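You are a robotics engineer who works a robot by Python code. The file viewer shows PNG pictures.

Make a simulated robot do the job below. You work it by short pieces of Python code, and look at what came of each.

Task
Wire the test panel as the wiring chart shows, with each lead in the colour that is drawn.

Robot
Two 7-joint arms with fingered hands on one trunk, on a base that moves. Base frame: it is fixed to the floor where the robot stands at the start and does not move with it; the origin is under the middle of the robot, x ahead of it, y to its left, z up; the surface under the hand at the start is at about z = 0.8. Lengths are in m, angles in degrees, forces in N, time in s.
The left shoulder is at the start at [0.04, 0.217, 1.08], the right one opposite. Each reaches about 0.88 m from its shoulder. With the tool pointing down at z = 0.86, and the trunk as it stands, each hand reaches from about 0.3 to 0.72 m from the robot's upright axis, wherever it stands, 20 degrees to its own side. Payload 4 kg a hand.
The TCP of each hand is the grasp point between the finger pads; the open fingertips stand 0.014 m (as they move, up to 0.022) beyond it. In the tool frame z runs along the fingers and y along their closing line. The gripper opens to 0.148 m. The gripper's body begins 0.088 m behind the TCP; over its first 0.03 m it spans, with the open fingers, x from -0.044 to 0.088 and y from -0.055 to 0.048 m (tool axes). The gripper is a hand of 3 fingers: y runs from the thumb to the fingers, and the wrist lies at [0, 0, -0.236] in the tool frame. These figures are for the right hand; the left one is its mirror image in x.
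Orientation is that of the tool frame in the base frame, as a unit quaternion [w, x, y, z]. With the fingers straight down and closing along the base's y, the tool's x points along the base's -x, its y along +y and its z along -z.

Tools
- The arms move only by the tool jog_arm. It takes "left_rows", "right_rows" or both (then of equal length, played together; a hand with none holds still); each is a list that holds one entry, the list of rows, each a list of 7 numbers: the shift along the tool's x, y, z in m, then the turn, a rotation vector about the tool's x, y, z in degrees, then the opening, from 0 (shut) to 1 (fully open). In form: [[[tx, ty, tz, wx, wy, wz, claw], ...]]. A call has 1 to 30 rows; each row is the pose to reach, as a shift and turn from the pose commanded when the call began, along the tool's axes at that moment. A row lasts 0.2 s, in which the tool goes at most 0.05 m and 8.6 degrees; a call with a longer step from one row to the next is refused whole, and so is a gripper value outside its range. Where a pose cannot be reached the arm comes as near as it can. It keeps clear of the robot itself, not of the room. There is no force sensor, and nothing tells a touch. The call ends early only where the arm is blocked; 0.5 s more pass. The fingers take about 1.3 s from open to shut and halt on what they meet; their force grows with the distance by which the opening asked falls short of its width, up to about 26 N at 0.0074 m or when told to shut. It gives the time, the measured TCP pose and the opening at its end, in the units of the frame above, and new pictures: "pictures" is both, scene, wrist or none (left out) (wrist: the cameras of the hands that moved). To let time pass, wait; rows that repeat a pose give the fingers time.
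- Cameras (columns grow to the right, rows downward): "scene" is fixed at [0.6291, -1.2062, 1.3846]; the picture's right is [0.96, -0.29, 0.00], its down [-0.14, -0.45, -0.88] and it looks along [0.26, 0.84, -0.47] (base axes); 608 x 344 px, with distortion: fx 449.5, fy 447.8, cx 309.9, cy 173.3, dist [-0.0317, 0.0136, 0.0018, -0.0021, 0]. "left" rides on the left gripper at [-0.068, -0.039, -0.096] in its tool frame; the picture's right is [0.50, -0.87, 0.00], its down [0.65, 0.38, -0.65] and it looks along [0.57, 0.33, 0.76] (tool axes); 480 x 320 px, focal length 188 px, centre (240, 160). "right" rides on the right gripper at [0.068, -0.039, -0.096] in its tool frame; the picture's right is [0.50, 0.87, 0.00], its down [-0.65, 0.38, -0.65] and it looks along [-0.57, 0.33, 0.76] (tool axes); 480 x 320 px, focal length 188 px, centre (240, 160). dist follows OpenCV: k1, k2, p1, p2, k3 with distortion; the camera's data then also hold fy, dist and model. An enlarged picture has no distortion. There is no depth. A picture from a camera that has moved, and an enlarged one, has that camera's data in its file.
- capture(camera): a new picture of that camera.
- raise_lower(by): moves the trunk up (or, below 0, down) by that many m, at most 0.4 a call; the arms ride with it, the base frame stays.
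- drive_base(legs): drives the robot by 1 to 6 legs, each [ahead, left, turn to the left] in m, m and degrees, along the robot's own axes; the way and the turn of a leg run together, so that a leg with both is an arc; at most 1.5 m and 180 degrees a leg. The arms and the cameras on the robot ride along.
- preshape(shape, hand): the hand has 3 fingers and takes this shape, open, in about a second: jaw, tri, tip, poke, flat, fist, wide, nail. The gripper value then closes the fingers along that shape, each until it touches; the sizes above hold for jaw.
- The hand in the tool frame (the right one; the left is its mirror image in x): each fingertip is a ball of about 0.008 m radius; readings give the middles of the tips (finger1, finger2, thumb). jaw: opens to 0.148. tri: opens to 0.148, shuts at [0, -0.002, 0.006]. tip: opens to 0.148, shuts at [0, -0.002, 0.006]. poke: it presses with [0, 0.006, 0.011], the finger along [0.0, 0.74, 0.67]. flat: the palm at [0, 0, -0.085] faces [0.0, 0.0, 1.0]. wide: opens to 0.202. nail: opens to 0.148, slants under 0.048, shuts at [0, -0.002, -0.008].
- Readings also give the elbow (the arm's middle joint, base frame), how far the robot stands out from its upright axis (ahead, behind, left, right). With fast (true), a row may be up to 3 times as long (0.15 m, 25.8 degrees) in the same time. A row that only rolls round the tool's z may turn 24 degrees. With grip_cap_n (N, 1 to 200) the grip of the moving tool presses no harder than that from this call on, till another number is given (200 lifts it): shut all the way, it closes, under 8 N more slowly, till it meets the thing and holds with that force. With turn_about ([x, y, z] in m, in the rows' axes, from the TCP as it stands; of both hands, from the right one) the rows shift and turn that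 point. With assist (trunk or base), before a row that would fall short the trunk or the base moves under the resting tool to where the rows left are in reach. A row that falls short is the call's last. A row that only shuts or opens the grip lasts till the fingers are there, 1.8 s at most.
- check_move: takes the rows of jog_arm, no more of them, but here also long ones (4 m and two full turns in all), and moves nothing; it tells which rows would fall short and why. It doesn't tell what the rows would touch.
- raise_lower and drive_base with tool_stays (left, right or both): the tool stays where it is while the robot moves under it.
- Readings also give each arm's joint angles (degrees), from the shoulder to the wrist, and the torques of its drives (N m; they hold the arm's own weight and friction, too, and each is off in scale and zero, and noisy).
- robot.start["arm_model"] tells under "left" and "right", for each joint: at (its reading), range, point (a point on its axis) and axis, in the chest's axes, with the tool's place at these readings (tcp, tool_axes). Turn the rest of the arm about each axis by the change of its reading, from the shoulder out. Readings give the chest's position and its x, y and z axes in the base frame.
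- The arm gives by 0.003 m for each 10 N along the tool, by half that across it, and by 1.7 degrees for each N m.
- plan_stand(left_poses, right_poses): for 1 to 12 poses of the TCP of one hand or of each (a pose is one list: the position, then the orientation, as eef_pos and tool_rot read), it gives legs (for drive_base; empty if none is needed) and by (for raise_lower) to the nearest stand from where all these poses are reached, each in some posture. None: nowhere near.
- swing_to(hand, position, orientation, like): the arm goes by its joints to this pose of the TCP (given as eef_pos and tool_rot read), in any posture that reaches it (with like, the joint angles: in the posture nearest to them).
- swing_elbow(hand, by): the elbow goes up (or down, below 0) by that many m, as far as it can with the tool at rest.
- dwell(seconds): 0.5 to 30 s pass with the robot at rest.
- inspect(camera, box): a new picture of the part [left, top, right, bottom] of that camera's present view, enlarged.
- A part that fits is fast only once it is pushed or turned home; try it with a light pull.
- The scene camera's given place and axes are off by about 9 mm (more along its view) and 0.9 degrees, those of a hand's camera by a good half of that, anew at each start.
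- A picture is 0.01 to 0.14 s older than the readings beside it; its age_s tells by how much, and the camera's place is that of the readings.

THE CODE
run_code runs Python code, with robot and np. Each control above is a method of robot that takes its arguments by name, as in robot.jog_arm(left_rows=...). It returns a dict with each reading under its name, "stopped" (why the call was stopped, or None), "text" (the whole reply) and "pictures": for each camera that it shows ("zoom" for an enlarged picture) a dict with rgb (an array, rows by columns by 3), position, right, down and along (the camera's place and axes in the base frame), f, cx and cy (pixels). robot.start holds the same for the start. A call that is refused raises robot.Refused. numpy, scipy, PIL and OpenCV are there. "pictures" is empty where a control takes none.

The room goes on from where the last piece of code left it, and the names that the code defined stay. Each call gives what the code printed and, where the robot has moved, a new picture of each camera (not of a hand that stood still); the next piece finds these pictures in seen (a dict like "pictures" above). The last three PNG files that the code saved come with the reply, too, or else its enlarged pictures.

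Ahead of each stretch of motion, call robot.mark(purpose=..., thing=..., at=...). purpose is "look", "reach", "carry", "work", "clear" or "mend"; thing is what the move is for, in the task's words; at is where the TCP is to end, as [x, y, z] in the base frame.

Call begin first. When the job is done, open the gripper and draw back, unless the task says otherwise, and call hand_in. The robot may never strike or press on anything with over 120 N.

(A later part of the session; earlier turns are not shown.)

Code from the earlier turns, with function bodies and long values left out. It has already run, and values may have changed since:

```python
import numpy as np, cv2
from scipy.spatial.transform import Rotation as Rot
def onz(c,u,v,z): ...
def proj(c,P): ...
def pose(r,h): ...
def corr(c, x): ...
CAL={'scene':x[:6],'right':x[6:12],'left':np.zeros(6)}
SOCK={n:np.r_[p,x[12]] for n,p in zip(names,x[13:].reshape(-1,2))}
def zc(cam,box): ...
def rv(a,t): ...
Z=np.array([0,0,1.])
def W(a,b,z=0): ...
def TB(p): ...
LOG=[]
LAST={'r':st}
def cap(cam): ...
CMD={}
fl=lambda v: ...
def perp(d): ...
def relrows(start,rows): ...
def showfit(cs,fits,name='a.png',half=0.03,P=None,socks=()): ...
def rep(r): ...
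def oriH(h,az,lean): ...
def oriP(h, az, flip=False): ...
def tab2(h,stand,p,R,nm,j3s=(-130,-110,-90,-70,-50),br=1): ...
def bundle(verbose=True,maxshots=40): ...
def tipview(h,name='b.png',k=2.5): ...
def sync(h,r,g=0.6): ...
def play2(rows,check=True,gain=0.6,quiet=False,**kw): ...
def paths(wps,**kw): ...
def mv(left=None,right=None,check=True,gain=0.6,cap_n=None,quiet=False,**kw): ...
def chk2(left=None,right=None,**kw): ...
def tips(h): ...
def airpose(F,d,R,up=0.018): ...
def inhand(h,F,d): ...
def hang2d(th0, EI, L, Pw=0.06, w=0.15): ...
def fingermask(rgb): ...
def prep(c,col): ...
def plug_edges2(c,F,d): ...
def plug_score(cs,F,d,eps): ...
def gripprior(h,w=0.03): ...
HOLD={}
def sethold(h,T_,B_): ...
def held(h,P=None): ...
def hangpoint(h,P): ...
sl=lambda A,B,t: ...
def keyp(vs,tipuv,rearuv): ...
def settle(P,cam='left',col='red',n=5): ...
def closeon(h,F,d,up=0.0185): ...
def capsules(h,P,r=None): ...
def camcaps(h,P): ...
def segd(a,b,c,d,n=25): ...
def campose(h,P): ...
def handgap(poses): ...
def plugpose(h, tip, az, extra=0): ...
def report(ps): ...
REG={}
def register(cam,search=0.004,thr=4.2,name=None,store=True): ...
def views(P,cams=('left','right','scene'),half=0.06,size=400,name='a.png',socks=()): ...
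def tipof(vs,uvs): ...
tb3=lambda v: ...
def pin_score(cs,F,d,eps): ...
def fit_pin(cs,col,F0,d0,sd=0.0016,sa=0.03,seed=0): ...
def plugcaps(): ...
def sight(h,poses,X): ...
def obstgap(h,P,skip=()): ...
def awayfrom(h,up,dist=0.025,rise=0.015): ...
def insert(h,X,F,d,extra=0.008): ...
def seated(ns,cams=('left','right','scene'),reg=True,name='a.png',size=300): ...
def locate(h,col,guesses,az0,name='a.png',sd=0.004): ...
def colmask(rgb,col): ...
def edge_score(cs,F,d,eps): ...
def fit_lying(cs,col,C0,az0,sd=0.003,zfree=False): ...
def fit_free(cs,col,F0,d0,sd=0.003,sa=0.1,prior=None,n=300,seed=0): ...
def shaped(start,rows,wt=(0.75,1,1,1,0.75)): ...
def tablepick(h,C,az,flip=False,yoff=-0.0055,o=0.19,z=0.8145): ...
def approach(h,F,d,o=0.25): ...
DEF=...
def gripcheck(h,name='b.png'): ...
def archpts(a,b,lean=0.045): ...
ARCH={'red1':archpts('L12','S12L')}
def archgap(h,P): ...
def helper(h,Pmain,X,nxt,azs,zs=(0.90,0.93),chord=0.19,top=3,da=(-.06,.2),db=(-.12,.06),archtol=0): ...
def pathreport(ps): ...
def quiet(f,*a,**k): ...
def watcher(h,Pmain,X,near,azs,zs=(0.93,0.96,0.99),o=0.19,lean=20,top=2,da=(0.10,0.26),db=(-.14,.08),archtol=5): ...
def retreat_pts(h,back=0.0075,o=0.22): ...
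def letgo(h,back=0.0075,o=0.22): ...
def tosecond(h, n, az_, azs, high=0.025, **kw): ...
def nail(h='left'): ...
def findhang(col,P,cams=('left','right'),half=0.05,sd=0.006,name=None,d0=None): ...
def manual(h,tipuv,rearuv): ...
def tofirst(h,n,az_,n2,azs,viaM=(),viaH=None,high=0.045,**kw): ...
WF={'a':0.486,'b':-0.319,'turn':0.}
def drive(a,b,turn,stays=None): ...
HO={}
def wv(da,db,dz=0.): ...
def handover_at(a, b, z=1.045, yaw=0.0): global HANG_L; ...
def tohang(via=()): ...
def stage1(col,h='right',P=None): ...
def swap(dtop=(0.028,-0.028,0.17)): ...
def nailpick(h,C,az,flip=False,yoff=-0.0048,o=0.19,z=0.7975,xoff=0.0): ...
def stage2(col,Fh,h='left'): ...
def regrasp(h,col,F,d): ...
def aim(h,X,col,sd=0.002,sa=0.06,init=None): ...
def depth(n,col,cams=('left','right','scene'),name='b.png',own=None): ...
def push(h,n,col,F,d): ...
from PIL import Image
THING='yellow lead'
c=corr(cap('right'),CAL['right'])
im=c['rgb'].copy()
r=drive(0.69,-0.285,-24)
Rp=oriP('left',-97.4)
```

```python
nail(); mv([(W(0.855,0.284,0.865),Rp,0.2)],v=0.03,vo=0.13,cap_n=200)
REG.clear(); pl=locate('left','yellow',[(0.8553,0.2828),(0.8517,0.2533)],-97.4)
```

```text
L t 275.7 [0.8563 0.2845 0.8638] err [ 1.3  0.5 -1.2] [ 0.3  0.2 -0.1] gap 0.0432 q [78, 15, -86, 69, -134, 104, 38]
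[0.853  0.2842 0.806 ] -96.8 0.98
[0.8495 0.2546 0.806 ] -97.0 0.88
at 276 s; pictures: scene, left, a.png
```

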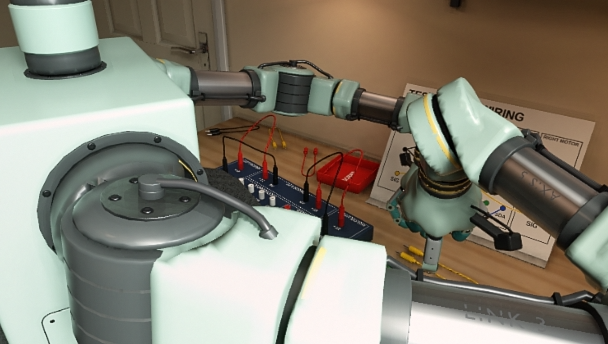

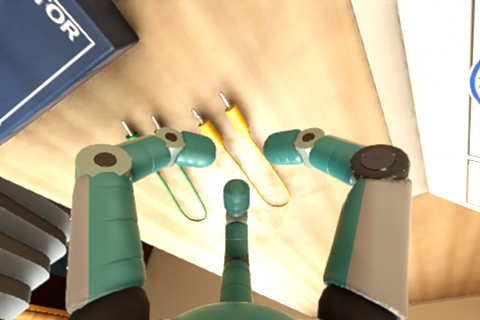

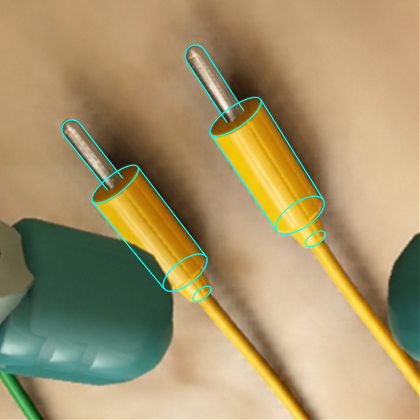

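```python
print(tips('left'))
for r in LOG:
    if r.get('left_shape')=='nail': print(r['t'],r['left_finger_gap'],TB(r['left_eef_pos'])[2].round(3),np.round(np.array(r['left_fingertips'])*1000,1).tolist())
```

```text
[[-20.5, 11.5, -7.7], [19.9, 12.0, -8.1], [-0.1, -29.0, -7.9]]
103.5 0.1371 1.29 [[-64.9, 37.0, 8.6], [66.9, 39.3, 8.0], [0.0, -77.4, 8.4]]
106.8 0.0295 0.876 [[-19.1, 10.7, -8.3], [18.8, 11.1, -8.0], [0.2, -23.2, -8.0]]
108.5 0.0295 0.801 [[-19.1, 10.7, -8.3], [18.8, 11.1, -8.0], [0.2, -23.2, -8.0]]
108.9 0.0296 0.801 [[-19.1, 10.7, -8.3], [18.8, 11.1, -8.0], [0.2, -23.2, -8.0]]
109.8 0.0167 0.801 [[-13.0, 8.3, -8.1], [13.6, 8.6, -7.8], [-0.5, -17.6, -7.5]]
111.2 0.0163 0.83 [[-13.4, 6.9, -8.6], [12.2, 6.8, -9.2], [-0.1, -17.1, -9.2]]
113.2 0.0163 1.0 [[-13.4, 6.9, -8.6], [12.2, 6.8, -9.2], [-0.1, -17.1, -9.2]]
117.2 0.0163 1.29 [[-13.4, 6.9, -8.6], [12.2, 6.8, -9.2], [-0.1, -17.1, -9.2]]
121.2 0.0163 1.29 [[-13.4, 6.9, -8.6], [12.2, 6.8, -9.2], [-0.1, -17.1, -9.2]]
125.4 0.0163 1.289 [[-13.4, 6.9, -8.6], [12.2, 6.8, -9.2], [-0.1, -17.1, -9.2]]
128.7 0.0166 0.977 [[-13.4, 6.9, -8.6], [13.2, 6.3, -8.7], [-0.1, -17.1, -9.2]]
150.7 0.1369 0.961 [[-66.8, 40.5, 6.9], [70.1, 39.6, 7.5], [0.1, -77.4, 7.1]]
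153.0 0.0422 0.865 [[-19.4, 12.4, -7.9], [20.0, 11.7, -7.8], [0.2, -27.9, -8.1]]
154.8 0.0285 0.799 [[-19.0, 10.7, -8.1], [18.8, 11.0, -9.5], [-0.2, -21.8, -8.4]]
155.7 0.0164 0.8 [[-13.6, 8.4, -7.7], [13.9, 7.6, -8.6], [0.1, -16.9, -7.0]]
157.0 0.0162 0.828 [[-13.3, 8.0, -9.2], [12.0, 8.3, -9.3], [0.1, -16.9, -7.0]]
159.6 0.0162 0.991 [[-13.3, 8.0, -9.2], [12.7, 7.1, -9.4], [0.7, -15.9, -9.2]]
163.3 0.0162 1.159 [[-13.3, 8.0, -9.2], [13.4, 6.8, -8.8], [0.7, -15.9, -9.2]]
168.4 0.0163 1.29 [[-12.9, 6.6, -8.8], [13.1, 7.0, -8.9], [0.7, -15.9, -9.2]]
172.4 0.0163 1.29 [[-12.9, 6.6, -8.8], [13.1, 7.0, -8.9], [0.7, -15.9, -9.2]]
178.2 0.0163 1.29 [[-12.9, 6.6, -8.8], [13.1, 7.0, -8.9], [0.7, -15.9, -9.2]]
181.5 0.0164 0.989 [[-12.9, 6.6, -8.8], [13.1, 7.0, -8.9], [0.7, -15.9, -9.2]]
214.8 0.1366 0.952 [[-68.6, 39.0, 7.4], [68.1, 38.7, 6.8], [0.7, -79.5, 7.2]]
217.3 0.0406 0.864 [[-20.0, 12.1, -7.7], [19.7, 11.6, -8.4], [-0.6, -26.0, -7.7]]
219.0 0.0282 0.799 [[-20.0, 11.5, -8.4], [19.6, 11.4, -7.8], [-0.5, -22.4, -8.5]]
220.3 0.015 0.799 [[-11.2, 6.2, -8.8], [11.2, 6.8, -8.9], [0.6, -16.1, -9.1]]
221.6 0.0146 0.83 [[-10.7, 4.9, -9.0], [12.3, 6.0, -8.1], [0.6, -16.1, -9.1]]
223.0 0.0146 0.799 [[-10.7, 4.9, -9.0], [12.5, 5.7, -8.8], [0.6, -16.1, -9.1]]
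224.4 0.0141 0.832 [[-9.9, 6.3, -9.9], [12.5, 5.7, -8.8], [-1.0, -15.4, -8.2]]
226.5 0.0299 0.8 [[-19.3, 11.3, -8.1], [18.9, 11.8, -7.9], [-0.2, -24.9, -8.5]]
227.3 0.0299 0.799 [[-19.3, 11.3, -8.1], [20.7, 11.8, -7.6], [-0.5, -22.5, -7.7]]
228.2 0.0161 0.8 [[-13.0, 8.2, -8.0], [14.8, 8.6, -8.0], [-0.3, -16.4, -7.4]]
229.6 0.0161 0.831 [[-11.5, 7.0, -8.8], [13.0, 8.4, -8.6], [-0.2, -17.1, -8.5]]
236.4 0.0163 1.306 [[-11.5, 7.0, -9.5], [13.5, 7.9, -9.1], [-0.2, -16.5, -9.0]]
240.0 0.0163 1.306 [[-11.5, 7.0, -9.5], [13.5, 7.9, -9.1], [-0.2, -16.5, -9.0]]
242.1 0.0163 1.306 [[-11.5, 7.0, -9.5], [13.5, 7.9, -9.1], [-0.2, -16.5, -9.0]]
245.4 0.0163 1.012 [[-11.5, 7.0, -9.5], [14.2, 6.9, -9.0], [-0.2, -16.5, -9.0]]
273.4 0.1374 1.055 [[-68.9, 39.8, 7.3], [68.0, 39.9, 7.4], [0.1, -78.8, 7.9]]
275.7 0.0432 0.864 [[-20.5, 11.5, -7.7], [19.9, 12.0, -8.1], [-0.1, -29.0, -7.9]]
at 276 s; pictures: none, as the robot has not moved
```

```python
okp=nailpick('left',pl[0][0],-97)
if okp:
    handover_at(0.75,0.14,1.06,-24)
    tohang([(0.835,0.272,0.97,0.3),(0.80,0.252,1.12,0.7),(0.76,0.21,1.275,1.0)])
```

```text
L t 277.7 [0.8516 0.2801 0.7991] err [-0.3  0.9  1.6] [ 0.  -0.4  0.1] gap 0.0284 q [70, 14, -85, 66, -138, 99, 39]
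[[-18.5, 10.6, -8.1], [18.9, 10.7, -8.3], [-0.2, -22.2, -7.8]]
L t 278.6 [0.8514 0.2796 0.7993] err [-0.5  0.4  1.8] [ 0.  -0.4  0.1] gap 0.0169 q [70, 14, -85, 66, -138, 99, 39]
[[-13.8, 7.7, -7.6], [13.0, 8.4, -7.8], [0.6, -17.0, -8.6]]
L t 279.9 [0.8515 0.2783 0.8315] err [-0.4 -0.9  0. ] [ 0.2 -0.4  0.1] gap 0.0151 q [74, 16, -85, 70, -137, 102, 40]
[[-12.2, 7.6, -8.8], [10.9, 6.8, -10.4], [0.0, -16.6, -7.5]] separation 23.8
left post gap 86.4 arches {'red2': 61, 'black2': 97}
right post gap 1000 arches {}
rows 21 min gap 0.158 chord 0.234 0.313
Traceback (most recent call last):
  File "code126", line 4, in <module>
    tohang([(0.835,0.272,0.97,0.3),(0.80,0.252,1.12,0.7),(0.76,0.21,1.275,1.0)])
    ~~~~~~^^^^^^^^^^^^^^^^^^^^^^^^^^^^^^^^^^^^^^^^^^^^^^^^^^^^^^^^^^^^^^^^^^^^^^
  File "code100", line 12, in tohang
    ps={'left':rows,'right':rr}; pathreport(ps); robot.mark(purpose='carry',thing=THING,at=fl(HANG_L[0])); play2(ps); t=np.array(tips('left')); print(t.tolist()); assert t[:2,1].mean()-t[2,1]>20
                                                                                                           ~~~~~^^^^
  File "code41", line 11, in play2
    if not t.startswith('every row'): raise RuntimeError(t)
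                                      ^^^^^^^^^^^^^^^^^^^^^
RuntimeError: right hand would fall short: row 15, 16, 17, 18, 19, 20, 21 (row 15: joint 4 at its end (1 is at the shoulder); short by 0.007 m and 0.0 degrees; the last pose is in reach with the trunk moved by -0.05 m; with assist the robot looks for a place from which the rows are in reach)
left fingertips at the last pose, as now bent (base frame): [[0.812, -0.491, 1.305], [0.822, -0.508, 1.317], [0.836, -0.487, 1.316]]
right fingertips at the last pose, as now bent (base frame): [[0.83, -0.71, 1.039], [0.832, -0.66, 1.065], [0.877, -0.694, 1.065]]
at 280 s; pictures: scene, left
```

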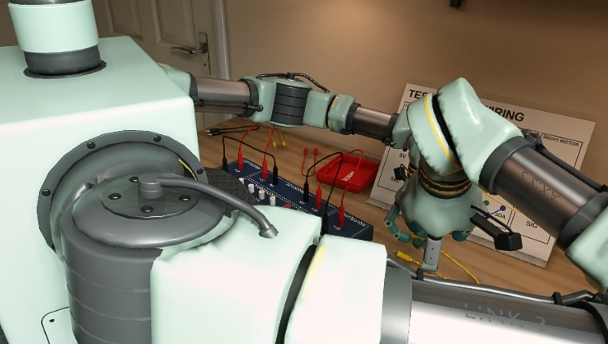

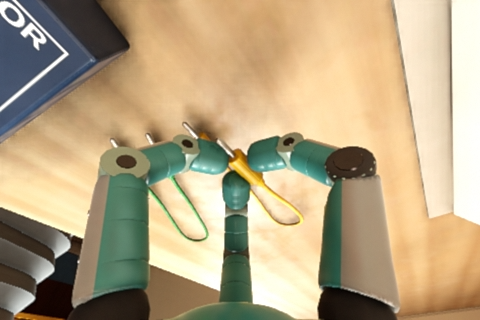

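```python
pm,Rm=pose(LAST['r'],'left'); vs=views(pm-0.006*Rm[:,2],('left',),half=0.035,size=480)
```

```text
at 280 s; pictures: a.png
```

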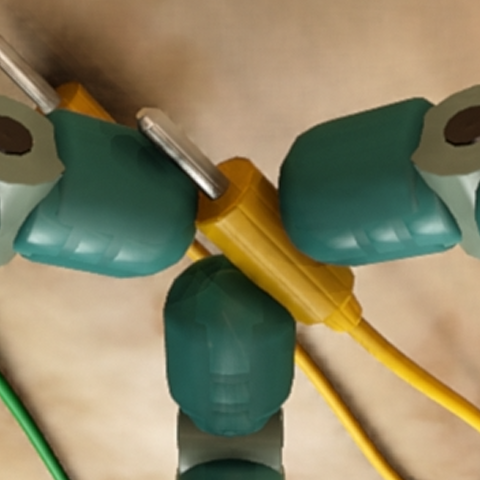

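```python
pm,Rm=pose(LAST['r'],'left'); P0=pm+Rm@np.array([0,-0.0048,-0.008]); d0=-Rm[:,0]
vs=views(P0,('left','right'),half=0.03,size=420,name=None)
fits=[fit_free(vs,'yellow',P0+0.013*d0,d0,0.003,0.15,seed=s,n=300) for s in(0,1,2)]
for F,d,s in fits: print((Rm.T@(F-pm)*1000).round(1),(Rm.T@d).round(2),round(s,2))
F,d,s=max(fits,key=lambda t:t[2]); showfit(vs,[(F,d)],'a.png',0.03,P0)
```

```text
[-10.2  -2.8  -7.3] [-0.99  0.09 -0.07] 0.93
[-10.2  -2.8  -7.4] [-0.99  0.09 -0.07] 0.93
[-11.9  -4.  -10.4] [-0.99  0.06 -0.13] 0.82
at 280 s; pictures: a.png
```

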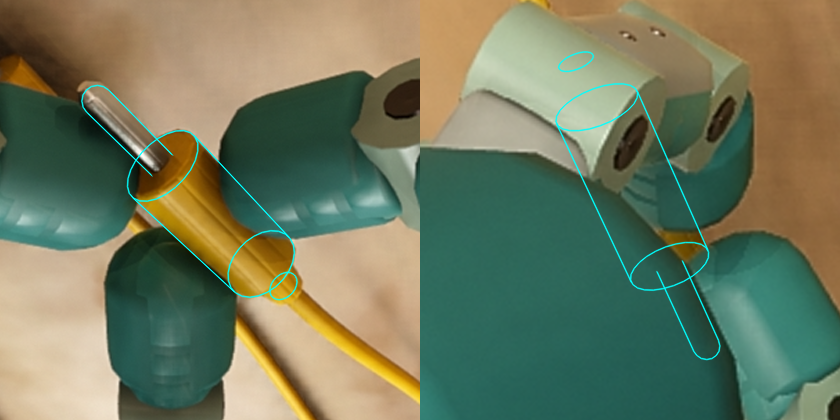

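```python
handover_at(0.76,0.175,1.065,-24)
tohang([(0.835,0.272,0.97,0.3),(0.80,0.252,1.12,0.7),(0.76,0.22,1.275,1.0)])
```

```text
left post gap 86.3 arches {'red2': 62, 'black2': 97}
right post gap 1000 arches {}
rows 20 min gap 0.147 chord 0.221 0.312
L t 285.3 [0.6928 0.1755 1.3085] err [ 0.9  0.9 -1.5] [-0.2 -0.2  0. ] gap 0.0151 q [114, 47, -55, 111, -116, 128, 49]
R t 285.3 [0.8564 0.0743 1.0679] err [1.9 1.6 2.9] [-0.1  0.2  0.2] gap 0.0488 q [90, 25, -73, 139, -144, 112, 95]
[[-12.2, 7.6, -8.8], [10.9, 6.8, -10.4], [0.0, -16.6, -7.5]]
at 285 s; pictures: scene, right, left
```

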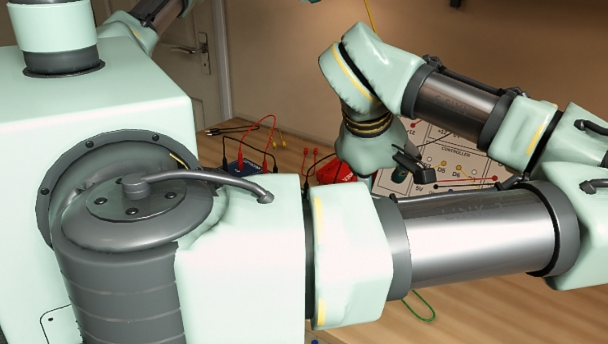

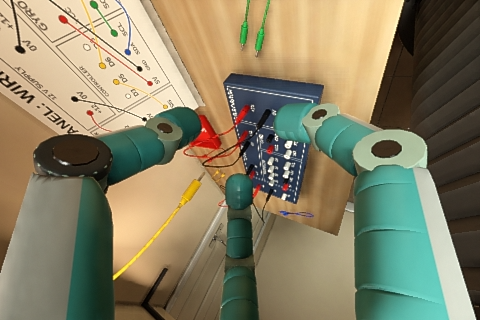

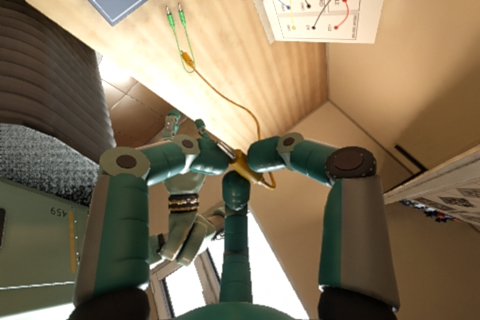

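```python
print(settle(HO['P'],'right','yellow'))
F,d,s=findhang('yellow',HO['P'],sd=0.008,name='a.png')
```

```text
1
hang [0.7617 0.174  1.055 ] [ 0.6 -2.1] score [1.77 1.79] spread 0.3
at 286 s; pictures: a.png
```

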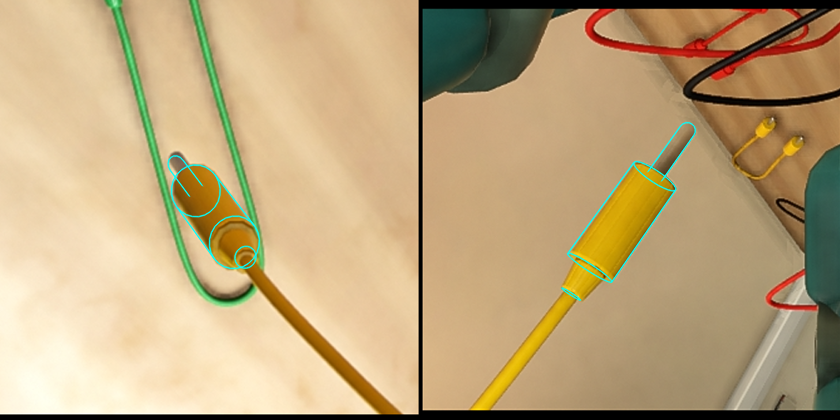

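```python
stage1('yellow')
```

```text
hang [0.7615 0.1742 1.055 ] [-1.1 -0.5] score [1.82 1.76] spread 0.3
R t 287.7 [0.763  0.1713 1.0762] err [-1.   0.7 -1.3] [-0.1  0.2  0.1] gap 0.0396 q [92, 7, -77, 115, -147, 108, 92]
hang [0.7636 0.1752 1.0551] [ 2.9 -2.1] score [1.55 1.55] spread 0.1
right F [ 7.8  2.6 19.8] d [0.51 0.25 0.82] axis at tips [-0.8 -1.6  6. ] grip from front 16.8 tilt from vertical [ 2.9 -2.1]
R t 290.1 [0.7629 0.1714 1.0795] err [-0.5 -0.9  0.3] [-0.   0.1  0.1] gap 0.0083 q [92, 7, -76, 115, -146, 108, 92]
[[10.9, 6.8, 5.6], [-8.5, 5.9, 6.2], [-0.5, -11.2, 5.9]]
tip radii [12.  10.6 11.8]
at 290 s; pictures: scene, right, c.png
```

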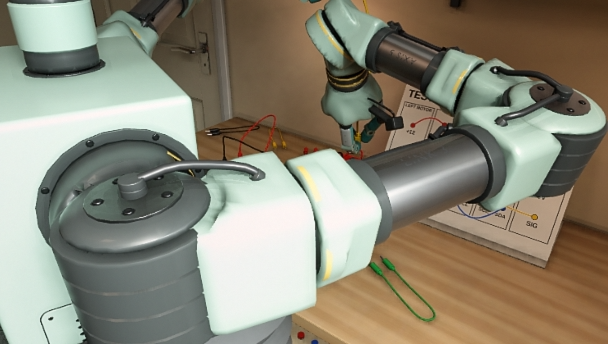

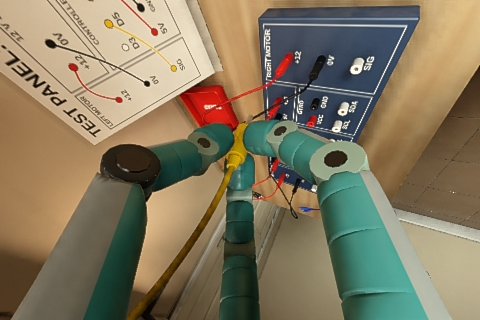

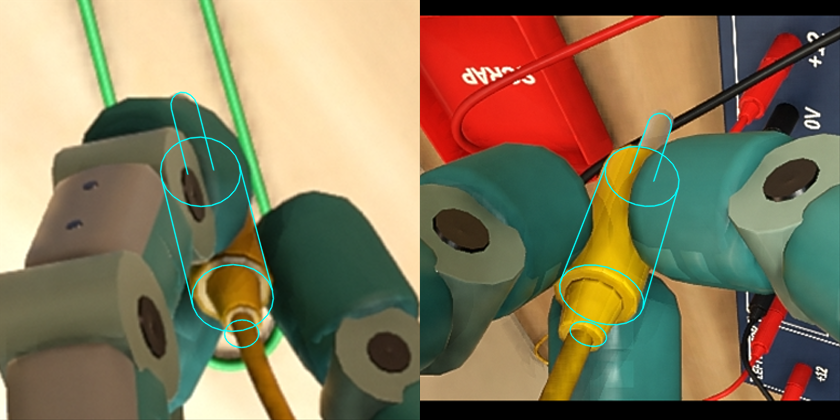

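```python
Fh=swap(); stage2('yellow',Fh)
```

```text
rows 13 min gap 0.051 chord 0.151 0.224
{'red2': 68, 'black2': 30} 1000
L t 293.3 [0.7476 0.1802 1.0191] err [-2.5 -0.   3. ] [-0.1  0.3  0.3] gap 0.0148 q [72, 50, -62, 135, -138, 99, 66]
R t 293.3 [0.7751 0.137  1.2336] err [ 0.9 -1.  -1.4] [ 0.2  0.1 -0.2] gap 0.0085 q [120, -1, -80, 77, -110, 129, 38]
[[-12.1, 7.8, -9.2], [10.2, 6.3, -10.2], [0.0, -16.6, -7.5]] [[10.2, 6.1, 5.4], [-9.7, 5.9, 6.0], [-0.5, -11.2, 5.9]]
hang [0.7509 0.1845 0.9961] [ 1.9 -3. ] score [1.89 1.8 ] spread 0.8
left F [-8.3  1.4 22.2] d [-0.42  0.31  0.86] axis at tips [-0.4 -4.4  6. ] grip from front 18.9 tilt from vertical [ 1.9 -3. ]
L t 301.2 [0.7479 0.1838 1.0165] err [-0.7 -0.7 -0.9] [-0.   0.2  0.2] gap 0.038 q [72, 50, -62, 134, -138, 98, 65]
hang [0.7499 0.1835 0.9959] [ 1.8 -3.2] score [1.84 1.84] spread 0.1
left F [-7.6  5.5 18.5] d [-0.42  0.31  0.85] axis at tips [-1.5  0.9  6. ] grip from front 14.6 tilt from vertical [ 1.8 -3.2]
L t 303.6 [0.7462 0.1839 1.0192] err [-0.8  0.   0.3] [-0.   0.1  0.1] gap 0.0084 q [72, 50, -62, 134, -138, 98, 65]
[[-10.9, 5.7, 4.5], [10.8, 5.4, 5.4], [0.4, -10.0, 5.1]]
tip radii [12.2 11.8 10.4]
at 304 s; pictures: scene, right, left, b.png
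```

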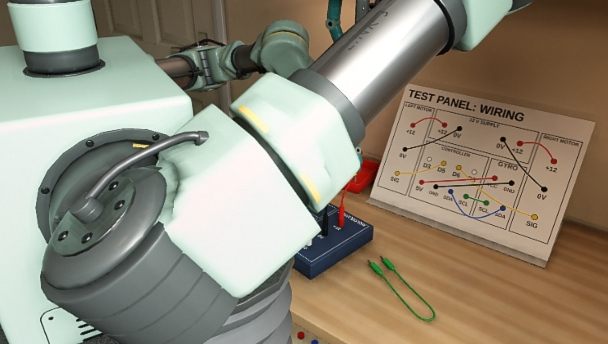

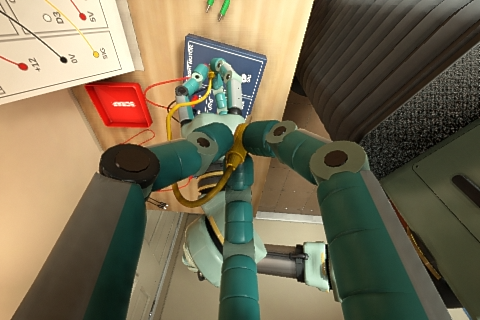

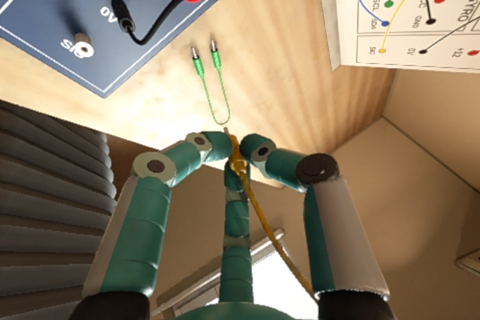

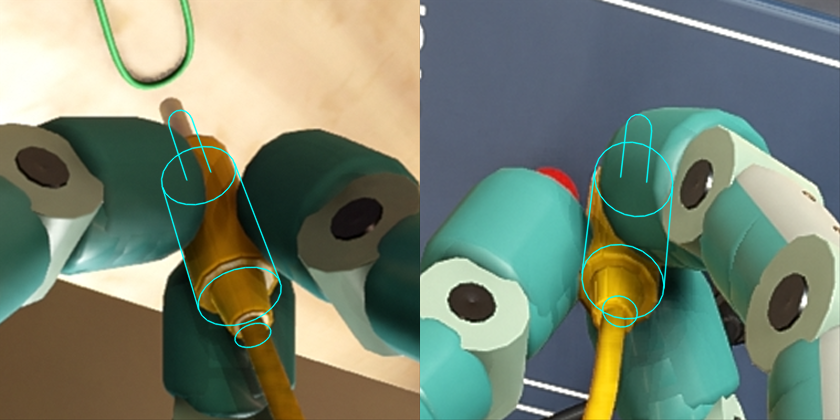

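```python
def refit(h,col,name='b.png'):
    HOLD[h]=DEF[h]; F0,d0=held(h); vs=views(F0-0.008*d0,('left','right'),half=0.032,size=420,name=None)
    fits=[fit_pin(vs,col,F0,d0,0.0015,0.06,s) for s in(0,1,2)]; F,d,s=max(fits,key=lambda t:t[2]); print([round(f[2],2) for f in fits],[tb3(f[0]+0.016*f[1]-F0-0.016*d0) for f in fits])
    showfit(vs,[(F,d)],name,0.032,F0-0.008*d0); p,R=pose(LAST['r'],h); HOLD[h]=(R.T@(F-p),R.T@d); inhand(h,F,d)
refit('left','yellow'); print(DEF['left'])
ps,g,ch=tofirst('left','D6',-40,'RSIG',(25,40,10),viaM=[(0.64,0.15,1.0),(0.53,0.15,0.96)],viaH=[(0.78,0.11,1.14),(0.73,0.10,1.0)],chord=0.2)
print([TB(p[0]).round(3).tolist() for p in ps['left']]); print([TB(p[0]).round(3).tolist() for p in ps['right']])
```

```text
[np.float64(0.62), np.float64(0.62), np.float64(0.62)] [array([-3. ,  0.7, -0.8]), array([-2.9,  0.7, -0.9]), array([-2.9,  0.7, -0.9])]
left F [-5.8  3.9 22.4] d [-0.24  0.15  0.96] axis at tips [-1.6  1.3  6. ] grip from front 17.1 tilt from vertical [14.3  4.7]
(array([-0.003,  0.004,  0.023]), array([-0.22 ,  0.16 ,  0.962]))
12.0 [0.65  0.171 0.9  ] 10 clear 8.6 angle 89 gap 0.061 {'red2': 48, 'black2': 5}
11.8 [0.67  0.171 0.93 ] 10 clear 11.3 angle 89 gap 0.09 {'red2': 53, 'black2': 11}
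11.6 [0.65  0.171 0.93 ] 10 clear 9.5 angle 87 gap 0.071 {'red2': 63, 'black2': 21}
left post gap 29.8 arches {'red2': 69, 'black2': 37, 'black1': 22, 'red1': 47}
right post gap 42.6 arches {'black2': 5, 'red2': 48}
rows 12 min gap 0.055 chord 0.163 0.211
left hand would fall short: row 4, 5, 6, 7, 8 (row 4: joint 4 at its end (1 is at the shoulder); short by 0.011 m and 1.0 degrees; another posture of the arm reaches the last pose; with assist the robot looks for a place from which the rows are in reach)
[[0.731, 0.179, 1.016], [0.701, 0.17, 1.011], [0.672, 0.161, 1.005], [0.643, 0.155, 0.998], [0.614, 0.151, 0.99], [0.585, 0.151, 0.98], [0.556, 0.153, 0.97], [0.529, 0.159, 0.962], [0.507, 0.172, 0.953], [0.495, 0.186, 0.94], [0.494, 0.2, 0.92], [0.496, 0.207, 0.908]]
[[0.776, 0.132, 1.217], [0.777, 0.123, 1.185], [0.776, 0.116, 1.153], [0.771, 0.11, 1.122], [0.762, 0.107, 1.09], [0.751, 0.105, 1.059], [0.739, 0.104, 1.03], [0.724, 0.11, 1.004], [0.705, 0.123, 0.983], [0.685, 0.14, 0.965], [0.663, 0.159, 0.949], [0.652, 0.17, 0.939]]
at 304 s; pictures: scene, b.png
```

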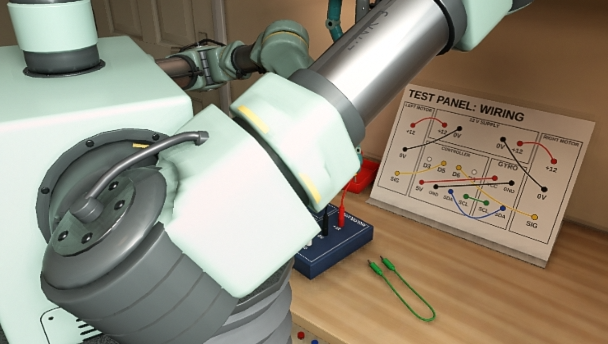

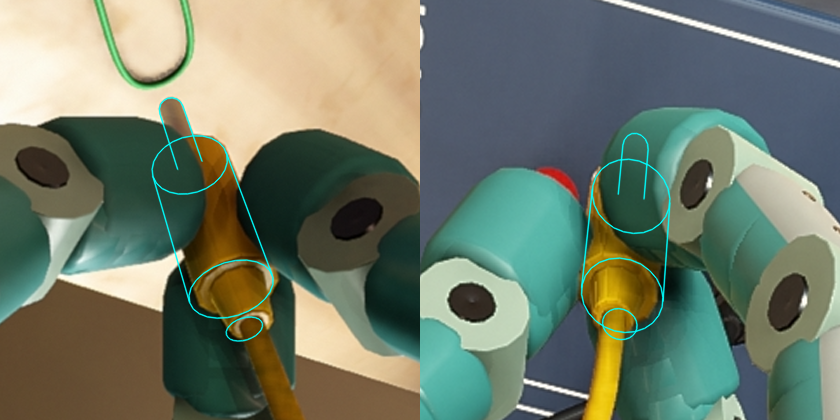

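```python
ps,g,ch=tofirst('left','D6',-40,'RSIG',(25,40,10),viaM=[(0.65,0.178,1.005),(0.54,0.185,0.955)],viaH=[(0.78,0.12,1.14),(0.73,0.11,1.0)],chord=0.2,archtol=10)
print([TB(p[0]).round(3).tolist() for p in ps['left']]); print([TB(p[0]).round(3).tolist() for p in ps['right']])
```

```text
11.8 [0.67  0.171 0.93 ] 10 clear 11.3 angle 89 gap 0.09 {'red2': 53, 'black2': 11}
11.6 [0.65  0.171 0.93 ] 10 clear 9.5 angle 87 gap 0.071 {'red2': 63, 'black2': 21}
9.6 [0.65  0.131 0.9  ] 25 clear 4.9 angle 88 gap 0.082 {'red2': 76, 'black2': 33}
left post gap 29.8 arches {'red2': 60, 'black2': 26, 'black1': 22, 'red1': 47}
right post gap 61.6 arches {'red2': 53, 'black2': 11}
rows 11 min gap 0.055 chord 0.19 0.224
every row is in reach
[[0.729, 0.183, 1.016], [0.697, 0.181, 1.011], [0.665, 0.18, 1.005], [0.634, 0.18, 0.996], [0.603, 0.181, 0.984], [0.573, 0.183, 0.971], [0.543, 0.185, 0.961], [0.516, 0.187, 0.953], [0.498, 0.192, 0.941], [0.494, 0.201, 0.921], [0.496, 0.207, 0.908]]
[[0.776, 0.134, 1.216], [0.777, 0.128, 1.184], [0.776, 0.123, 1.152], [0.771, 0.119, 1.12], [0.761, 0.116, 1.089], [0.75, 0.115, 1.058], [0.738, 0.115, 1.029], [0.723, 0.122, 1.005], [0.704, 0.137, 0.989], [0.683, 0.158, 0.976], [0.672, 0.17, 0.969]]
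at 304 s; pictures: scene
```

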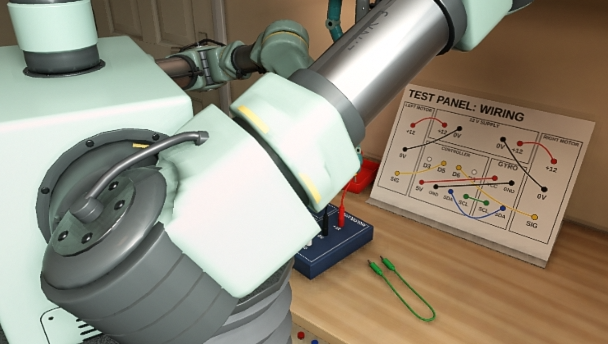

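```python
robot.mark(purpose='carry',thing=THING+' to socket D6',at=fl(ps['left'][-1][0])); play2(ps)
F,d,vs=aim('left',SOCK['D6'],'yellow')
```

```text
L t 306.4 [0.4958 0.2071 0.9075] err [-0.4  0.4 -0. ] [-0.1 -0.  -0.1] gap 0.0086 q [50, 84, -63, 134, -136, 83, 72]
R t 306.4 [0.6707 0.1698 0.9691] err [-0.9 -0.1 -0.3] [-0.3 -0.1 -0. ] gap 0.0078 q [86, -12, -87, 94, -144, 109, 96]
left 5 sockets [ 1.4 -0.7  0.2 -0.6 -0.4  0.6]
right 6 sockets [-0.8 -1.2 -0.2  0.2  1.4  1.3]
  left ring 6.4 [ 0.1 -0.1]  right ring 4.4 [0. 0.]  scene ring 0.5 [-1.5  0.9]
tip-socket [ 2.  -0.5 11.7] tilt [-1.1 -0.9] scores [1.04 1.06 1.06 1.06] spread [0.2 0.  0.1 0. ]
at 306 s; pictures: scene, right, left, a.png
```

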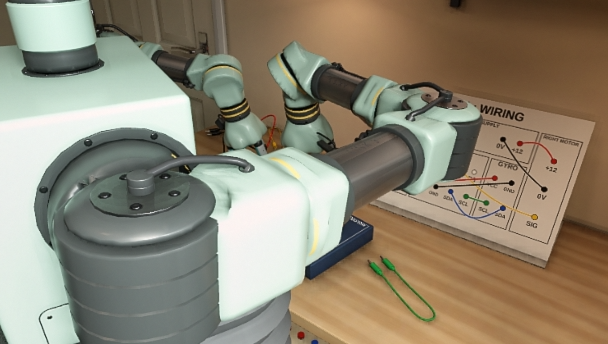

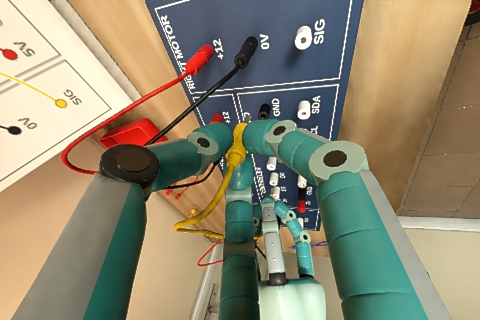

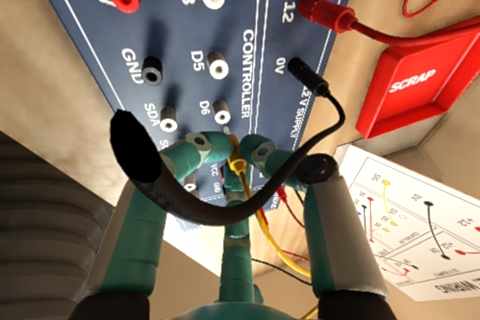

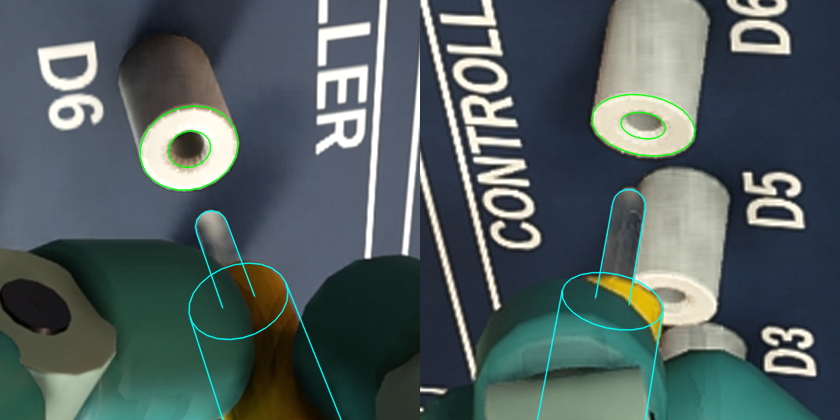

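```python
print(TB(cap('left')['position']))
push('left','D6','yellow',F,d)
```

```text
[0.4018 0.1988 0.9896]
L t 308.6 [0.4946 0.2092 0.8787] err [0.7 1.8 6.9] [ 0.1 -0.6  0.1] gap 0.0087 q [46, 83, -65, 132, -139, 78, 74]
[[-10.2, 6.1, 5.9], [10.5, 4.9, 5.5], [0.4, -10.0, 5.1]] shoulder torque drop 4.3
D6 proud by 0.6 mm score 0.43, at 0: 0.39, at +4: 0.19
at 309 s; pictures: scene, left, b.png
```

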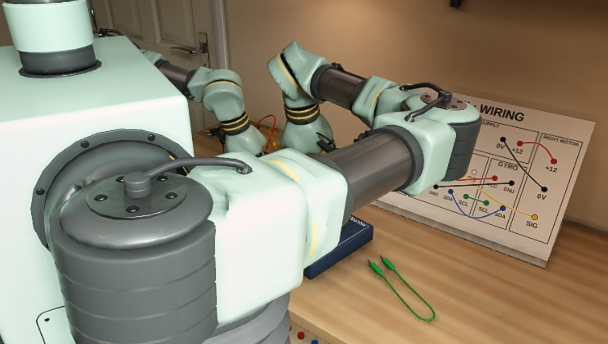

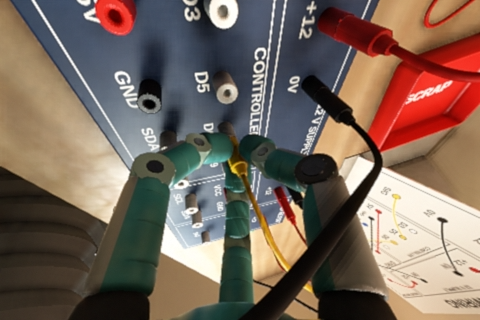

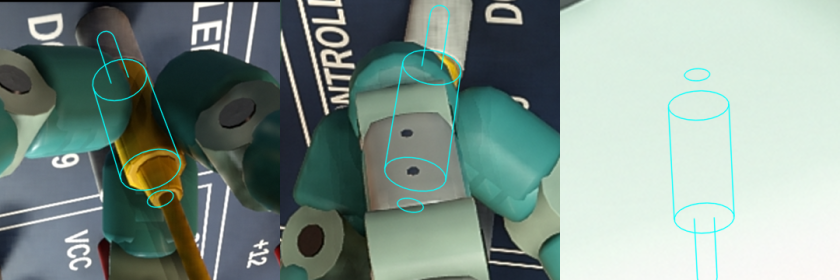

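```python
tosecond('right','RSIG',20,(-40,-55,-25),db=(-.08,.04))
F,d,vs=aim('right',SOCK['RSIG'],'yellow')
```

```text
13.7 [0.47  0.151 0.93 ] -55 clear 9.5 angle 82 gap 0.126
13.7 [0.47  0.151 0.93 ] -25 clear 15.4 angle 84 gap 0.117
left post gap 3.1 arches {'red1': 39, 'black1': 20, 'red2': 104, 'black2': 77}
right post gap 23.2 arches {'red2': 54, 'black2': 11}
rows 8 min gap 0.098 chord 0.202 0.224
L t 310.2 [0.4947 0.2098 0.8791] err [ 0.7  2.4 -0.2] [-0.1 -0.   0.2] gap 0.0336 q [46, 83, -64, 132, -138, 78, 74]
L t 312.3 [0.4715 0.1519 0.9293] err [ 1.4  0.7 -0.7] [ 0.1 -0.2  0.1] gap 0.0277 q [46, 99, -64, 142, -124, 65, 60]
R t 312.3 [0.6929 0.1298 0.9084] err [ 1.2 -0.3  0.9] [-0.1 -0.3 -0.1] gap 0.0088 q [80, -5, -92, 105, -147, 103, 94]
left 9 sockets [ 0.4 -1.3 -0.2  1.1  1.  -0.1]
right 2 sockets [ 0.2 -1.1 -0.8 -1.8 -0.3  0.3]
  left ring 5.1 [ 0.3 -0.1]  right ring 4.9 [-0.1  0.1]  scene ring 0.7 [1.5 0.4]
tip-socket [ 4.   0.8 10.6] tilt [1.7 2.2] scores [1.51 1.51 1.5  1.51] spread [0.  0.  0.1 0. ]
at 312 s; pictures: scene, right, left, a.png
```

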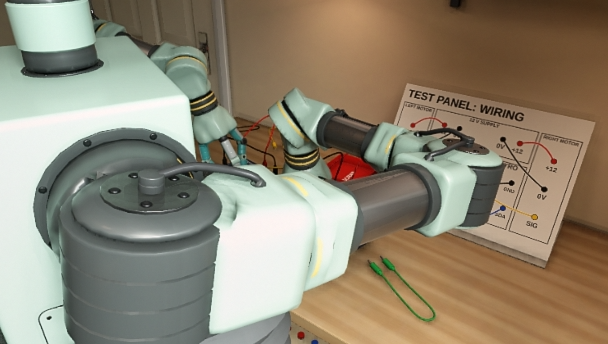

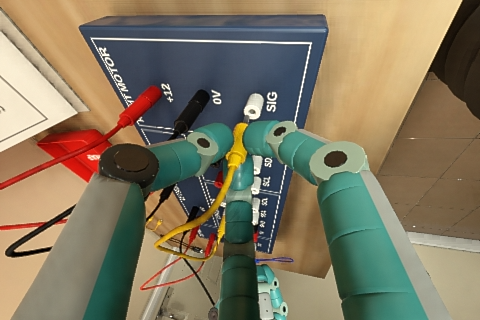

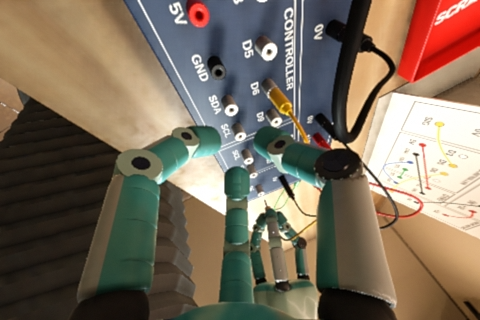

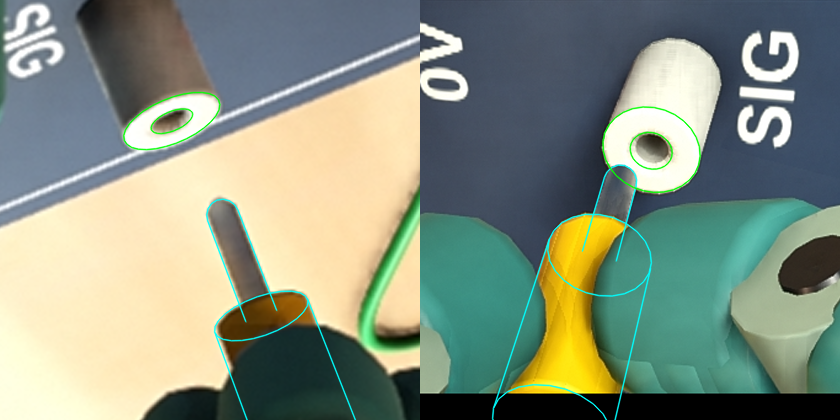

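```python
push('right','RSIG','yellow',F,d)
ARCH['yel1']=archpts('D6','RSIG',0.04); ARCH['black1']=archpts('L0','S0L',-0.02)
```

```text
R t 314.2 [0.6895 0.1313 0.8811] err [-0.2  0.6  7.6] [ 0.4 -0.3  0. ] gap 0.0087 q [76, -5, -93, 102, -147, 100, 93]
[[9.8, 4.5, 4.6], [-8.8, 5.2, 4.6], [-0.2, -11.9, 6.2]] shoulder torque drop 3.9
RSIG proud by -0.0 mm score 0.40, at 0: 0.40, at +4: 0.17
at 314 s; pictures: scene, right, b.png
```

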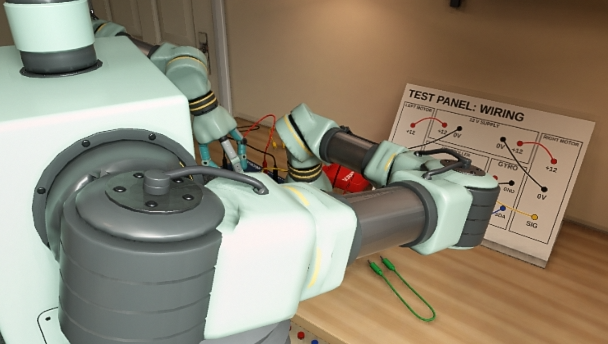

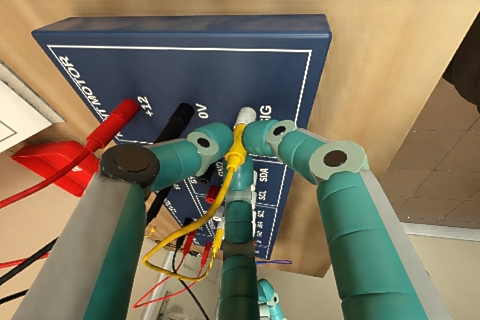

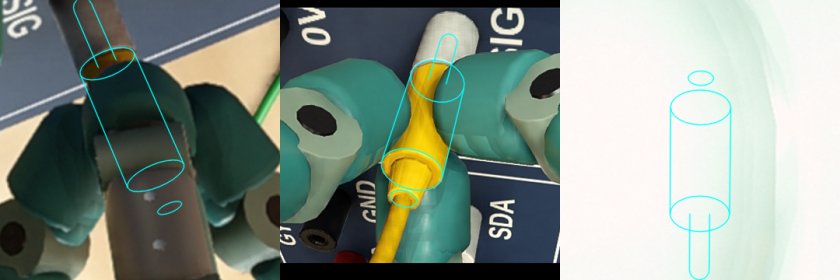

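```python
for st in[(0.45,-0.275,-52,1.2),(0.42,-0.275,-50,1.2),(0.45,-0.275,-60,1.2),(0.48,-0.275,-60,1.2)]:
    print(st)
    tab2('left',st,(0.275,0.505,0.7975),oriP('left',48),'pickYL')
    tab2('left',st,(0.275,0.49,0.95),oriP('left',48),'above')
    tab2('left',st,(0.27,0.40,1.12),oriH('left',-10,15),'lift')
    tab2('left',st,(0.26,0.25,1.305),oriH('left',-40,32),'hang')
HOLD['left']=DEF['left']
for az in(-20,-40,-55,-70,-90):
    P=(*plugpose('left',SOCK['LSIG']-0.018*Z,az),0.); print('LSIG',az,obstgap('left',P,['LSIG']),archgap('left',P))
for az in(-40,-20,-10,0,10,20,40,60):
    P=(*plugpose('right',SOCK['D5']-0.018*Z,az),0.); print('D5',az,obstgap('right',P,['D5']),archgap('right',P))
```

```text
(0.45, -0.275, -52, 1.2)
pickYL     J4  46 -130:( -74   67  135) -110:( -86   72  136) -90:( -97   76  136) -70:(-107   81  135) -50:(-118   87  133)
above      J4  64 -130:(-116  101  136) -110:(-119  103  135) -90:(-122  105  134) -70:(-125  107  133) -50:(  12   64   95) -50:(-128  110  132)
lift       J4 102 -90:(-167  156   30) -70:(-151  141   43) -50:( -42   45   54) -50:(-134  124   56)
hang        
(0.42, -0.275, -50, 1.2)
pickYL     J4  46 -130:( -75   67  139) -110:( -89   73  140) -90:(-101   79  139) -70:(-113   85  137) -50:(-126   91  134)
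above      J4  64 -130:(-109   96  141) -110:(-116  101  140) -90:(-122  106  138) -70:(-129  110  135) -50:(  18   67   94) -50:(-137  116  132)
lift       J4 102 -130:(-171  159   32) -110:(-160  150   41) -90:(-154  144   46) -70:(-149  139   50) -50:(-142  133   55)
hang        
(0.45, -0.275, -60, 1.2)
pickYL     J4  51 -130:( -75   65  136) -110:( -80   67  136) -90:( -83   68  137) -70:( -87   70  137) -50:( -91   72  137)
above      J4  68 -130:(-156  129  117) -110:(-132  112  130) -90:(-120  104  134) -70:(  35   75   74) -70:(-109   96  137) -50:( -23   57  117) -50:( -88   82  139)
lift       J4 103 -70:(-166  157   27)
hang        
(0.48, -0.275, -60, 1.2)
pickYL     J4  48 -130:( -71   65  130) -110:( -75   66  131) -90:( -77   67  131) -70:( -80   68  131) -50:( -84   70  131)
above      J4  66 -110:(-136  115  123) -90:(-119  103  130) -70:(  31   74   75) -70:(-103   92  134)
lift       J4 101 -70:(-178  166   13)
hang        
LSIG -20 23.1 {'red1': 73, 'black1': 28}
LSIG -40 16.2 {'red1': 62, 'black1': 20}
LSIG -55 10.9 {'red1': 51, 'black1': 12}
LSIG -70 6.7 {'red1': 44, 'black1': 2}
LSIG -90 5.9 {'red1': 41, 'black1': -9}
D5 -40 0.2 {'red1': 30, 'black1': 2, 'black2': 100, 'yel1': 2}
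D5 -20 -1.2 {'red1': 40, 'black1': 11, 'black2': 88, 'yel1': -9}
D5 -10 0.8 {'red1': 44, 'black1': 15, 'black2': 84, 'yel1': -4}
D5 0 4.0 {'red1': 49, 'black1': 18, 'black2': 82, 'yel1': 3}
D5 10 7.7 {'red1': 53, 'black1': 21, 'black2': 82, 'yel1': 10}
D5 20 11.7 {'red1': 54, 'black1': 22, 'black2': 79, 'yel1': 16}
D5 40 8.1 {'red1': 46, 'black1': 12, 'black2': 47, 'yel1': -5}
D5 60 -3.7 {'red1': 32, 'black1': 5, 'black2': 29, 'yel1': 2}
at 314 s; pictures: none, as the robot has not moved
```

```python
def carried(p,R,o,st):
    # pose to take now so that, after driving to stand st, the hand is at (p,R)
    Q=rv(Z,np.radians(WF['turn']-st[2])); return (W(WF['a'],WF['b'])+Q@(p-W(st[0],st[1])),Q@R,o)
ST=(0.45,-0.275,-52); NOM=(0.486,-0.319,0)
Rp=oriP('left',48)
PL=carried(W(0.282,0.47,1.05),Rp,0.19,ST); PR=carried(W(0.458,0.085,1.06),oriH('right',40,32),0.33,NOM)
print(TB(PL[0]),TB(PR[0]),np.degrees(Rot.from_matrix(PL[1]@CMD['left'][1].T).as_rotvec()).round())
up,aw=retreat_pts('right'); keepc=CMD['right']; CMD['right']=[keepc[0]+0.0075*Z,keepc[1],0.22]
L=[(W(0.43,0.135,0.975),CMD['left'][1],0.19),(W(0.33,0.15,1.045),sl(CMD['left'][1],PL[1],.45),0.19),PL]
Rr=[up,aw,(W(0.76,0.085,1.0),sl(aw[1],PR[1],.5),0.25),PR]
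ps=paths({'left':L,'right':Rr},v=0.03,smooth=0.8); pathreport(ps)
print(robot.check_move(**{k+'_rows':[relrows(CMD[k] if k=='left' else keepc,v)] for k,v in ps.items()})['text'].split('\n')[0]); CMD['right']=keepc
print([TB(p[0]).round(3).tolist() for p in ps['right']][:8])
```

```text
[0.1937 0.3018 1.05  ] [0.8298 0.1011 1.06  ] [-25.  13. 159.]
left post gap 54.6 arches {'red1': 97, 'black1': 37, 'black2': 146, 'yel1': 49}
right post gap 2.9 arches {'red2': 62, 'black2': 18, 'yel1': 7}
rows 25 min gap 0.134 chord 0.238 0.667
every row is in reach
[[0.691, 0.128, 0.886], [0.693, 0.122, 0.894], [0.696, 0.117, 0.902], [0.698, 0.111, 0.91], [0.701, 0.105, 0.917], [0.705, 0.1, 0.925], [0.709, 0.095, 0.932], [0.714, 0.092, 0.939]]
at 314 s; pictures: scene
```

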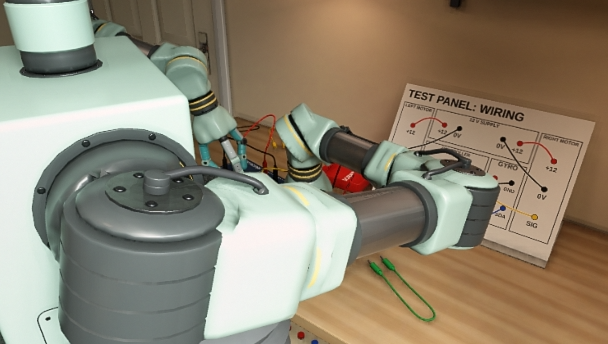

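```python
letgo('right'); THING='second yellow lead'; robot.mark(purpose='reach',thing=THING,at=fl(W(0.275,0.505,0.81))); play2(ps)
print(TB(LAST['r']['left_elbow']),TB(LAST['r']['right_elbow']))
z=zc('scene',[190,100,330,190]); Image.fromarray(z['rgb']).save('a.png')
```

```text
R t 315.9 [0.6888 0.1302 0.8817] err [-0.8 -0.6  0.7] [ 0.1 -0.1  0. ] gap 0.033 q [76, -5, -93, 102, -147, 100, 93]
L t 322.4 [0.1945 0.3025 1.0492] err [ 0.8  0.7 -0.8] [-0.2 -0.1 -0.3] gap 0.0278 q [-3, 99, 6, 72, -122, 117, 133]
R t 322.4 [0.8298 0.0999 1.06  ] err [ 0.  -1.2  0. ] [-0.1 -0.1 -0.1] gap 0.0482 q [92, 21, -78, 134, -145, 107, 98]
[0.1869 0.021  1.2546] [ 1.1382 -0.0524  1.218 ]
at 322 s; pictures: scene, right, left, a.png
```

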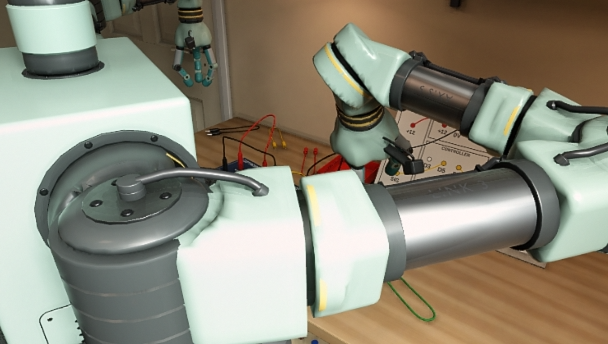

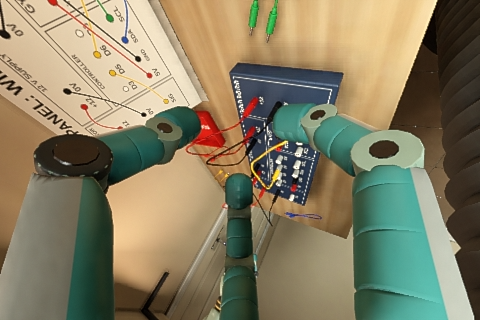

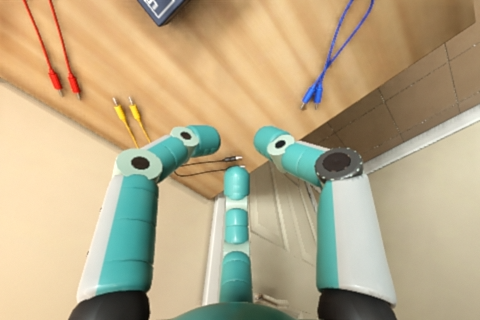

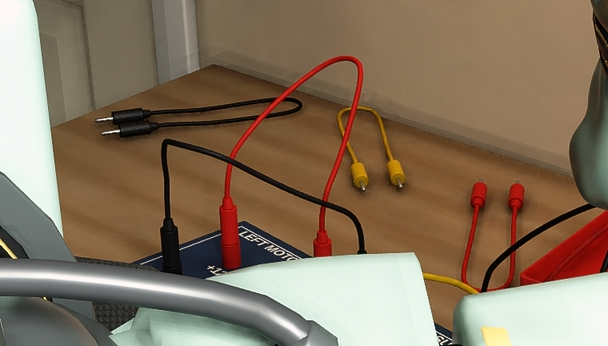

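```python
REG.clear()
c=corr(cap('left'),CAL['left'])
for uv in[(307,100),(318,96),(55,78),(73,80),(122,113),(135,111)]: print(uv,TB(onz(c,*uv,0.806)))
gb=[tuple(TB(onz(c,*uv,0.806))[:2]) for uv in[(308,97),(319,94)]]
plb=locate('left','blue',gb,-150,name='a.png')
plr=locate('left','red',[(0.371,0.538),(0.398,0.554)],-152,name='b.png')
z=zc('left',[270,0,400,120]); Image.fromarray(z['rgb']).save('c.png')
```

```text
(307, 100) [0.0634 0.252  0.806 ]
(318, 96) [0.056  0.2334 0.806 ]
(55, 78) [0.4021 0.5443 0.806 ]
(73, 80) [0.3793 0.5257 0.806 ]
(122, 113) [0.2927 0.526  0.806 ]
(135, 111) [0.277  0.5037 0.806 ]
[0.0695 0.2453 0.806 ] -153.9 0.82
[0.057  0.2319 0.806 ] -127.5 0.9
[0.3747 0.5329 0.806 ] -147.7 0.94
[0.3996 0.5491 0.806 ] -147.5 0.98
at 322 s; pictures: a.png, b.png, c.png
```

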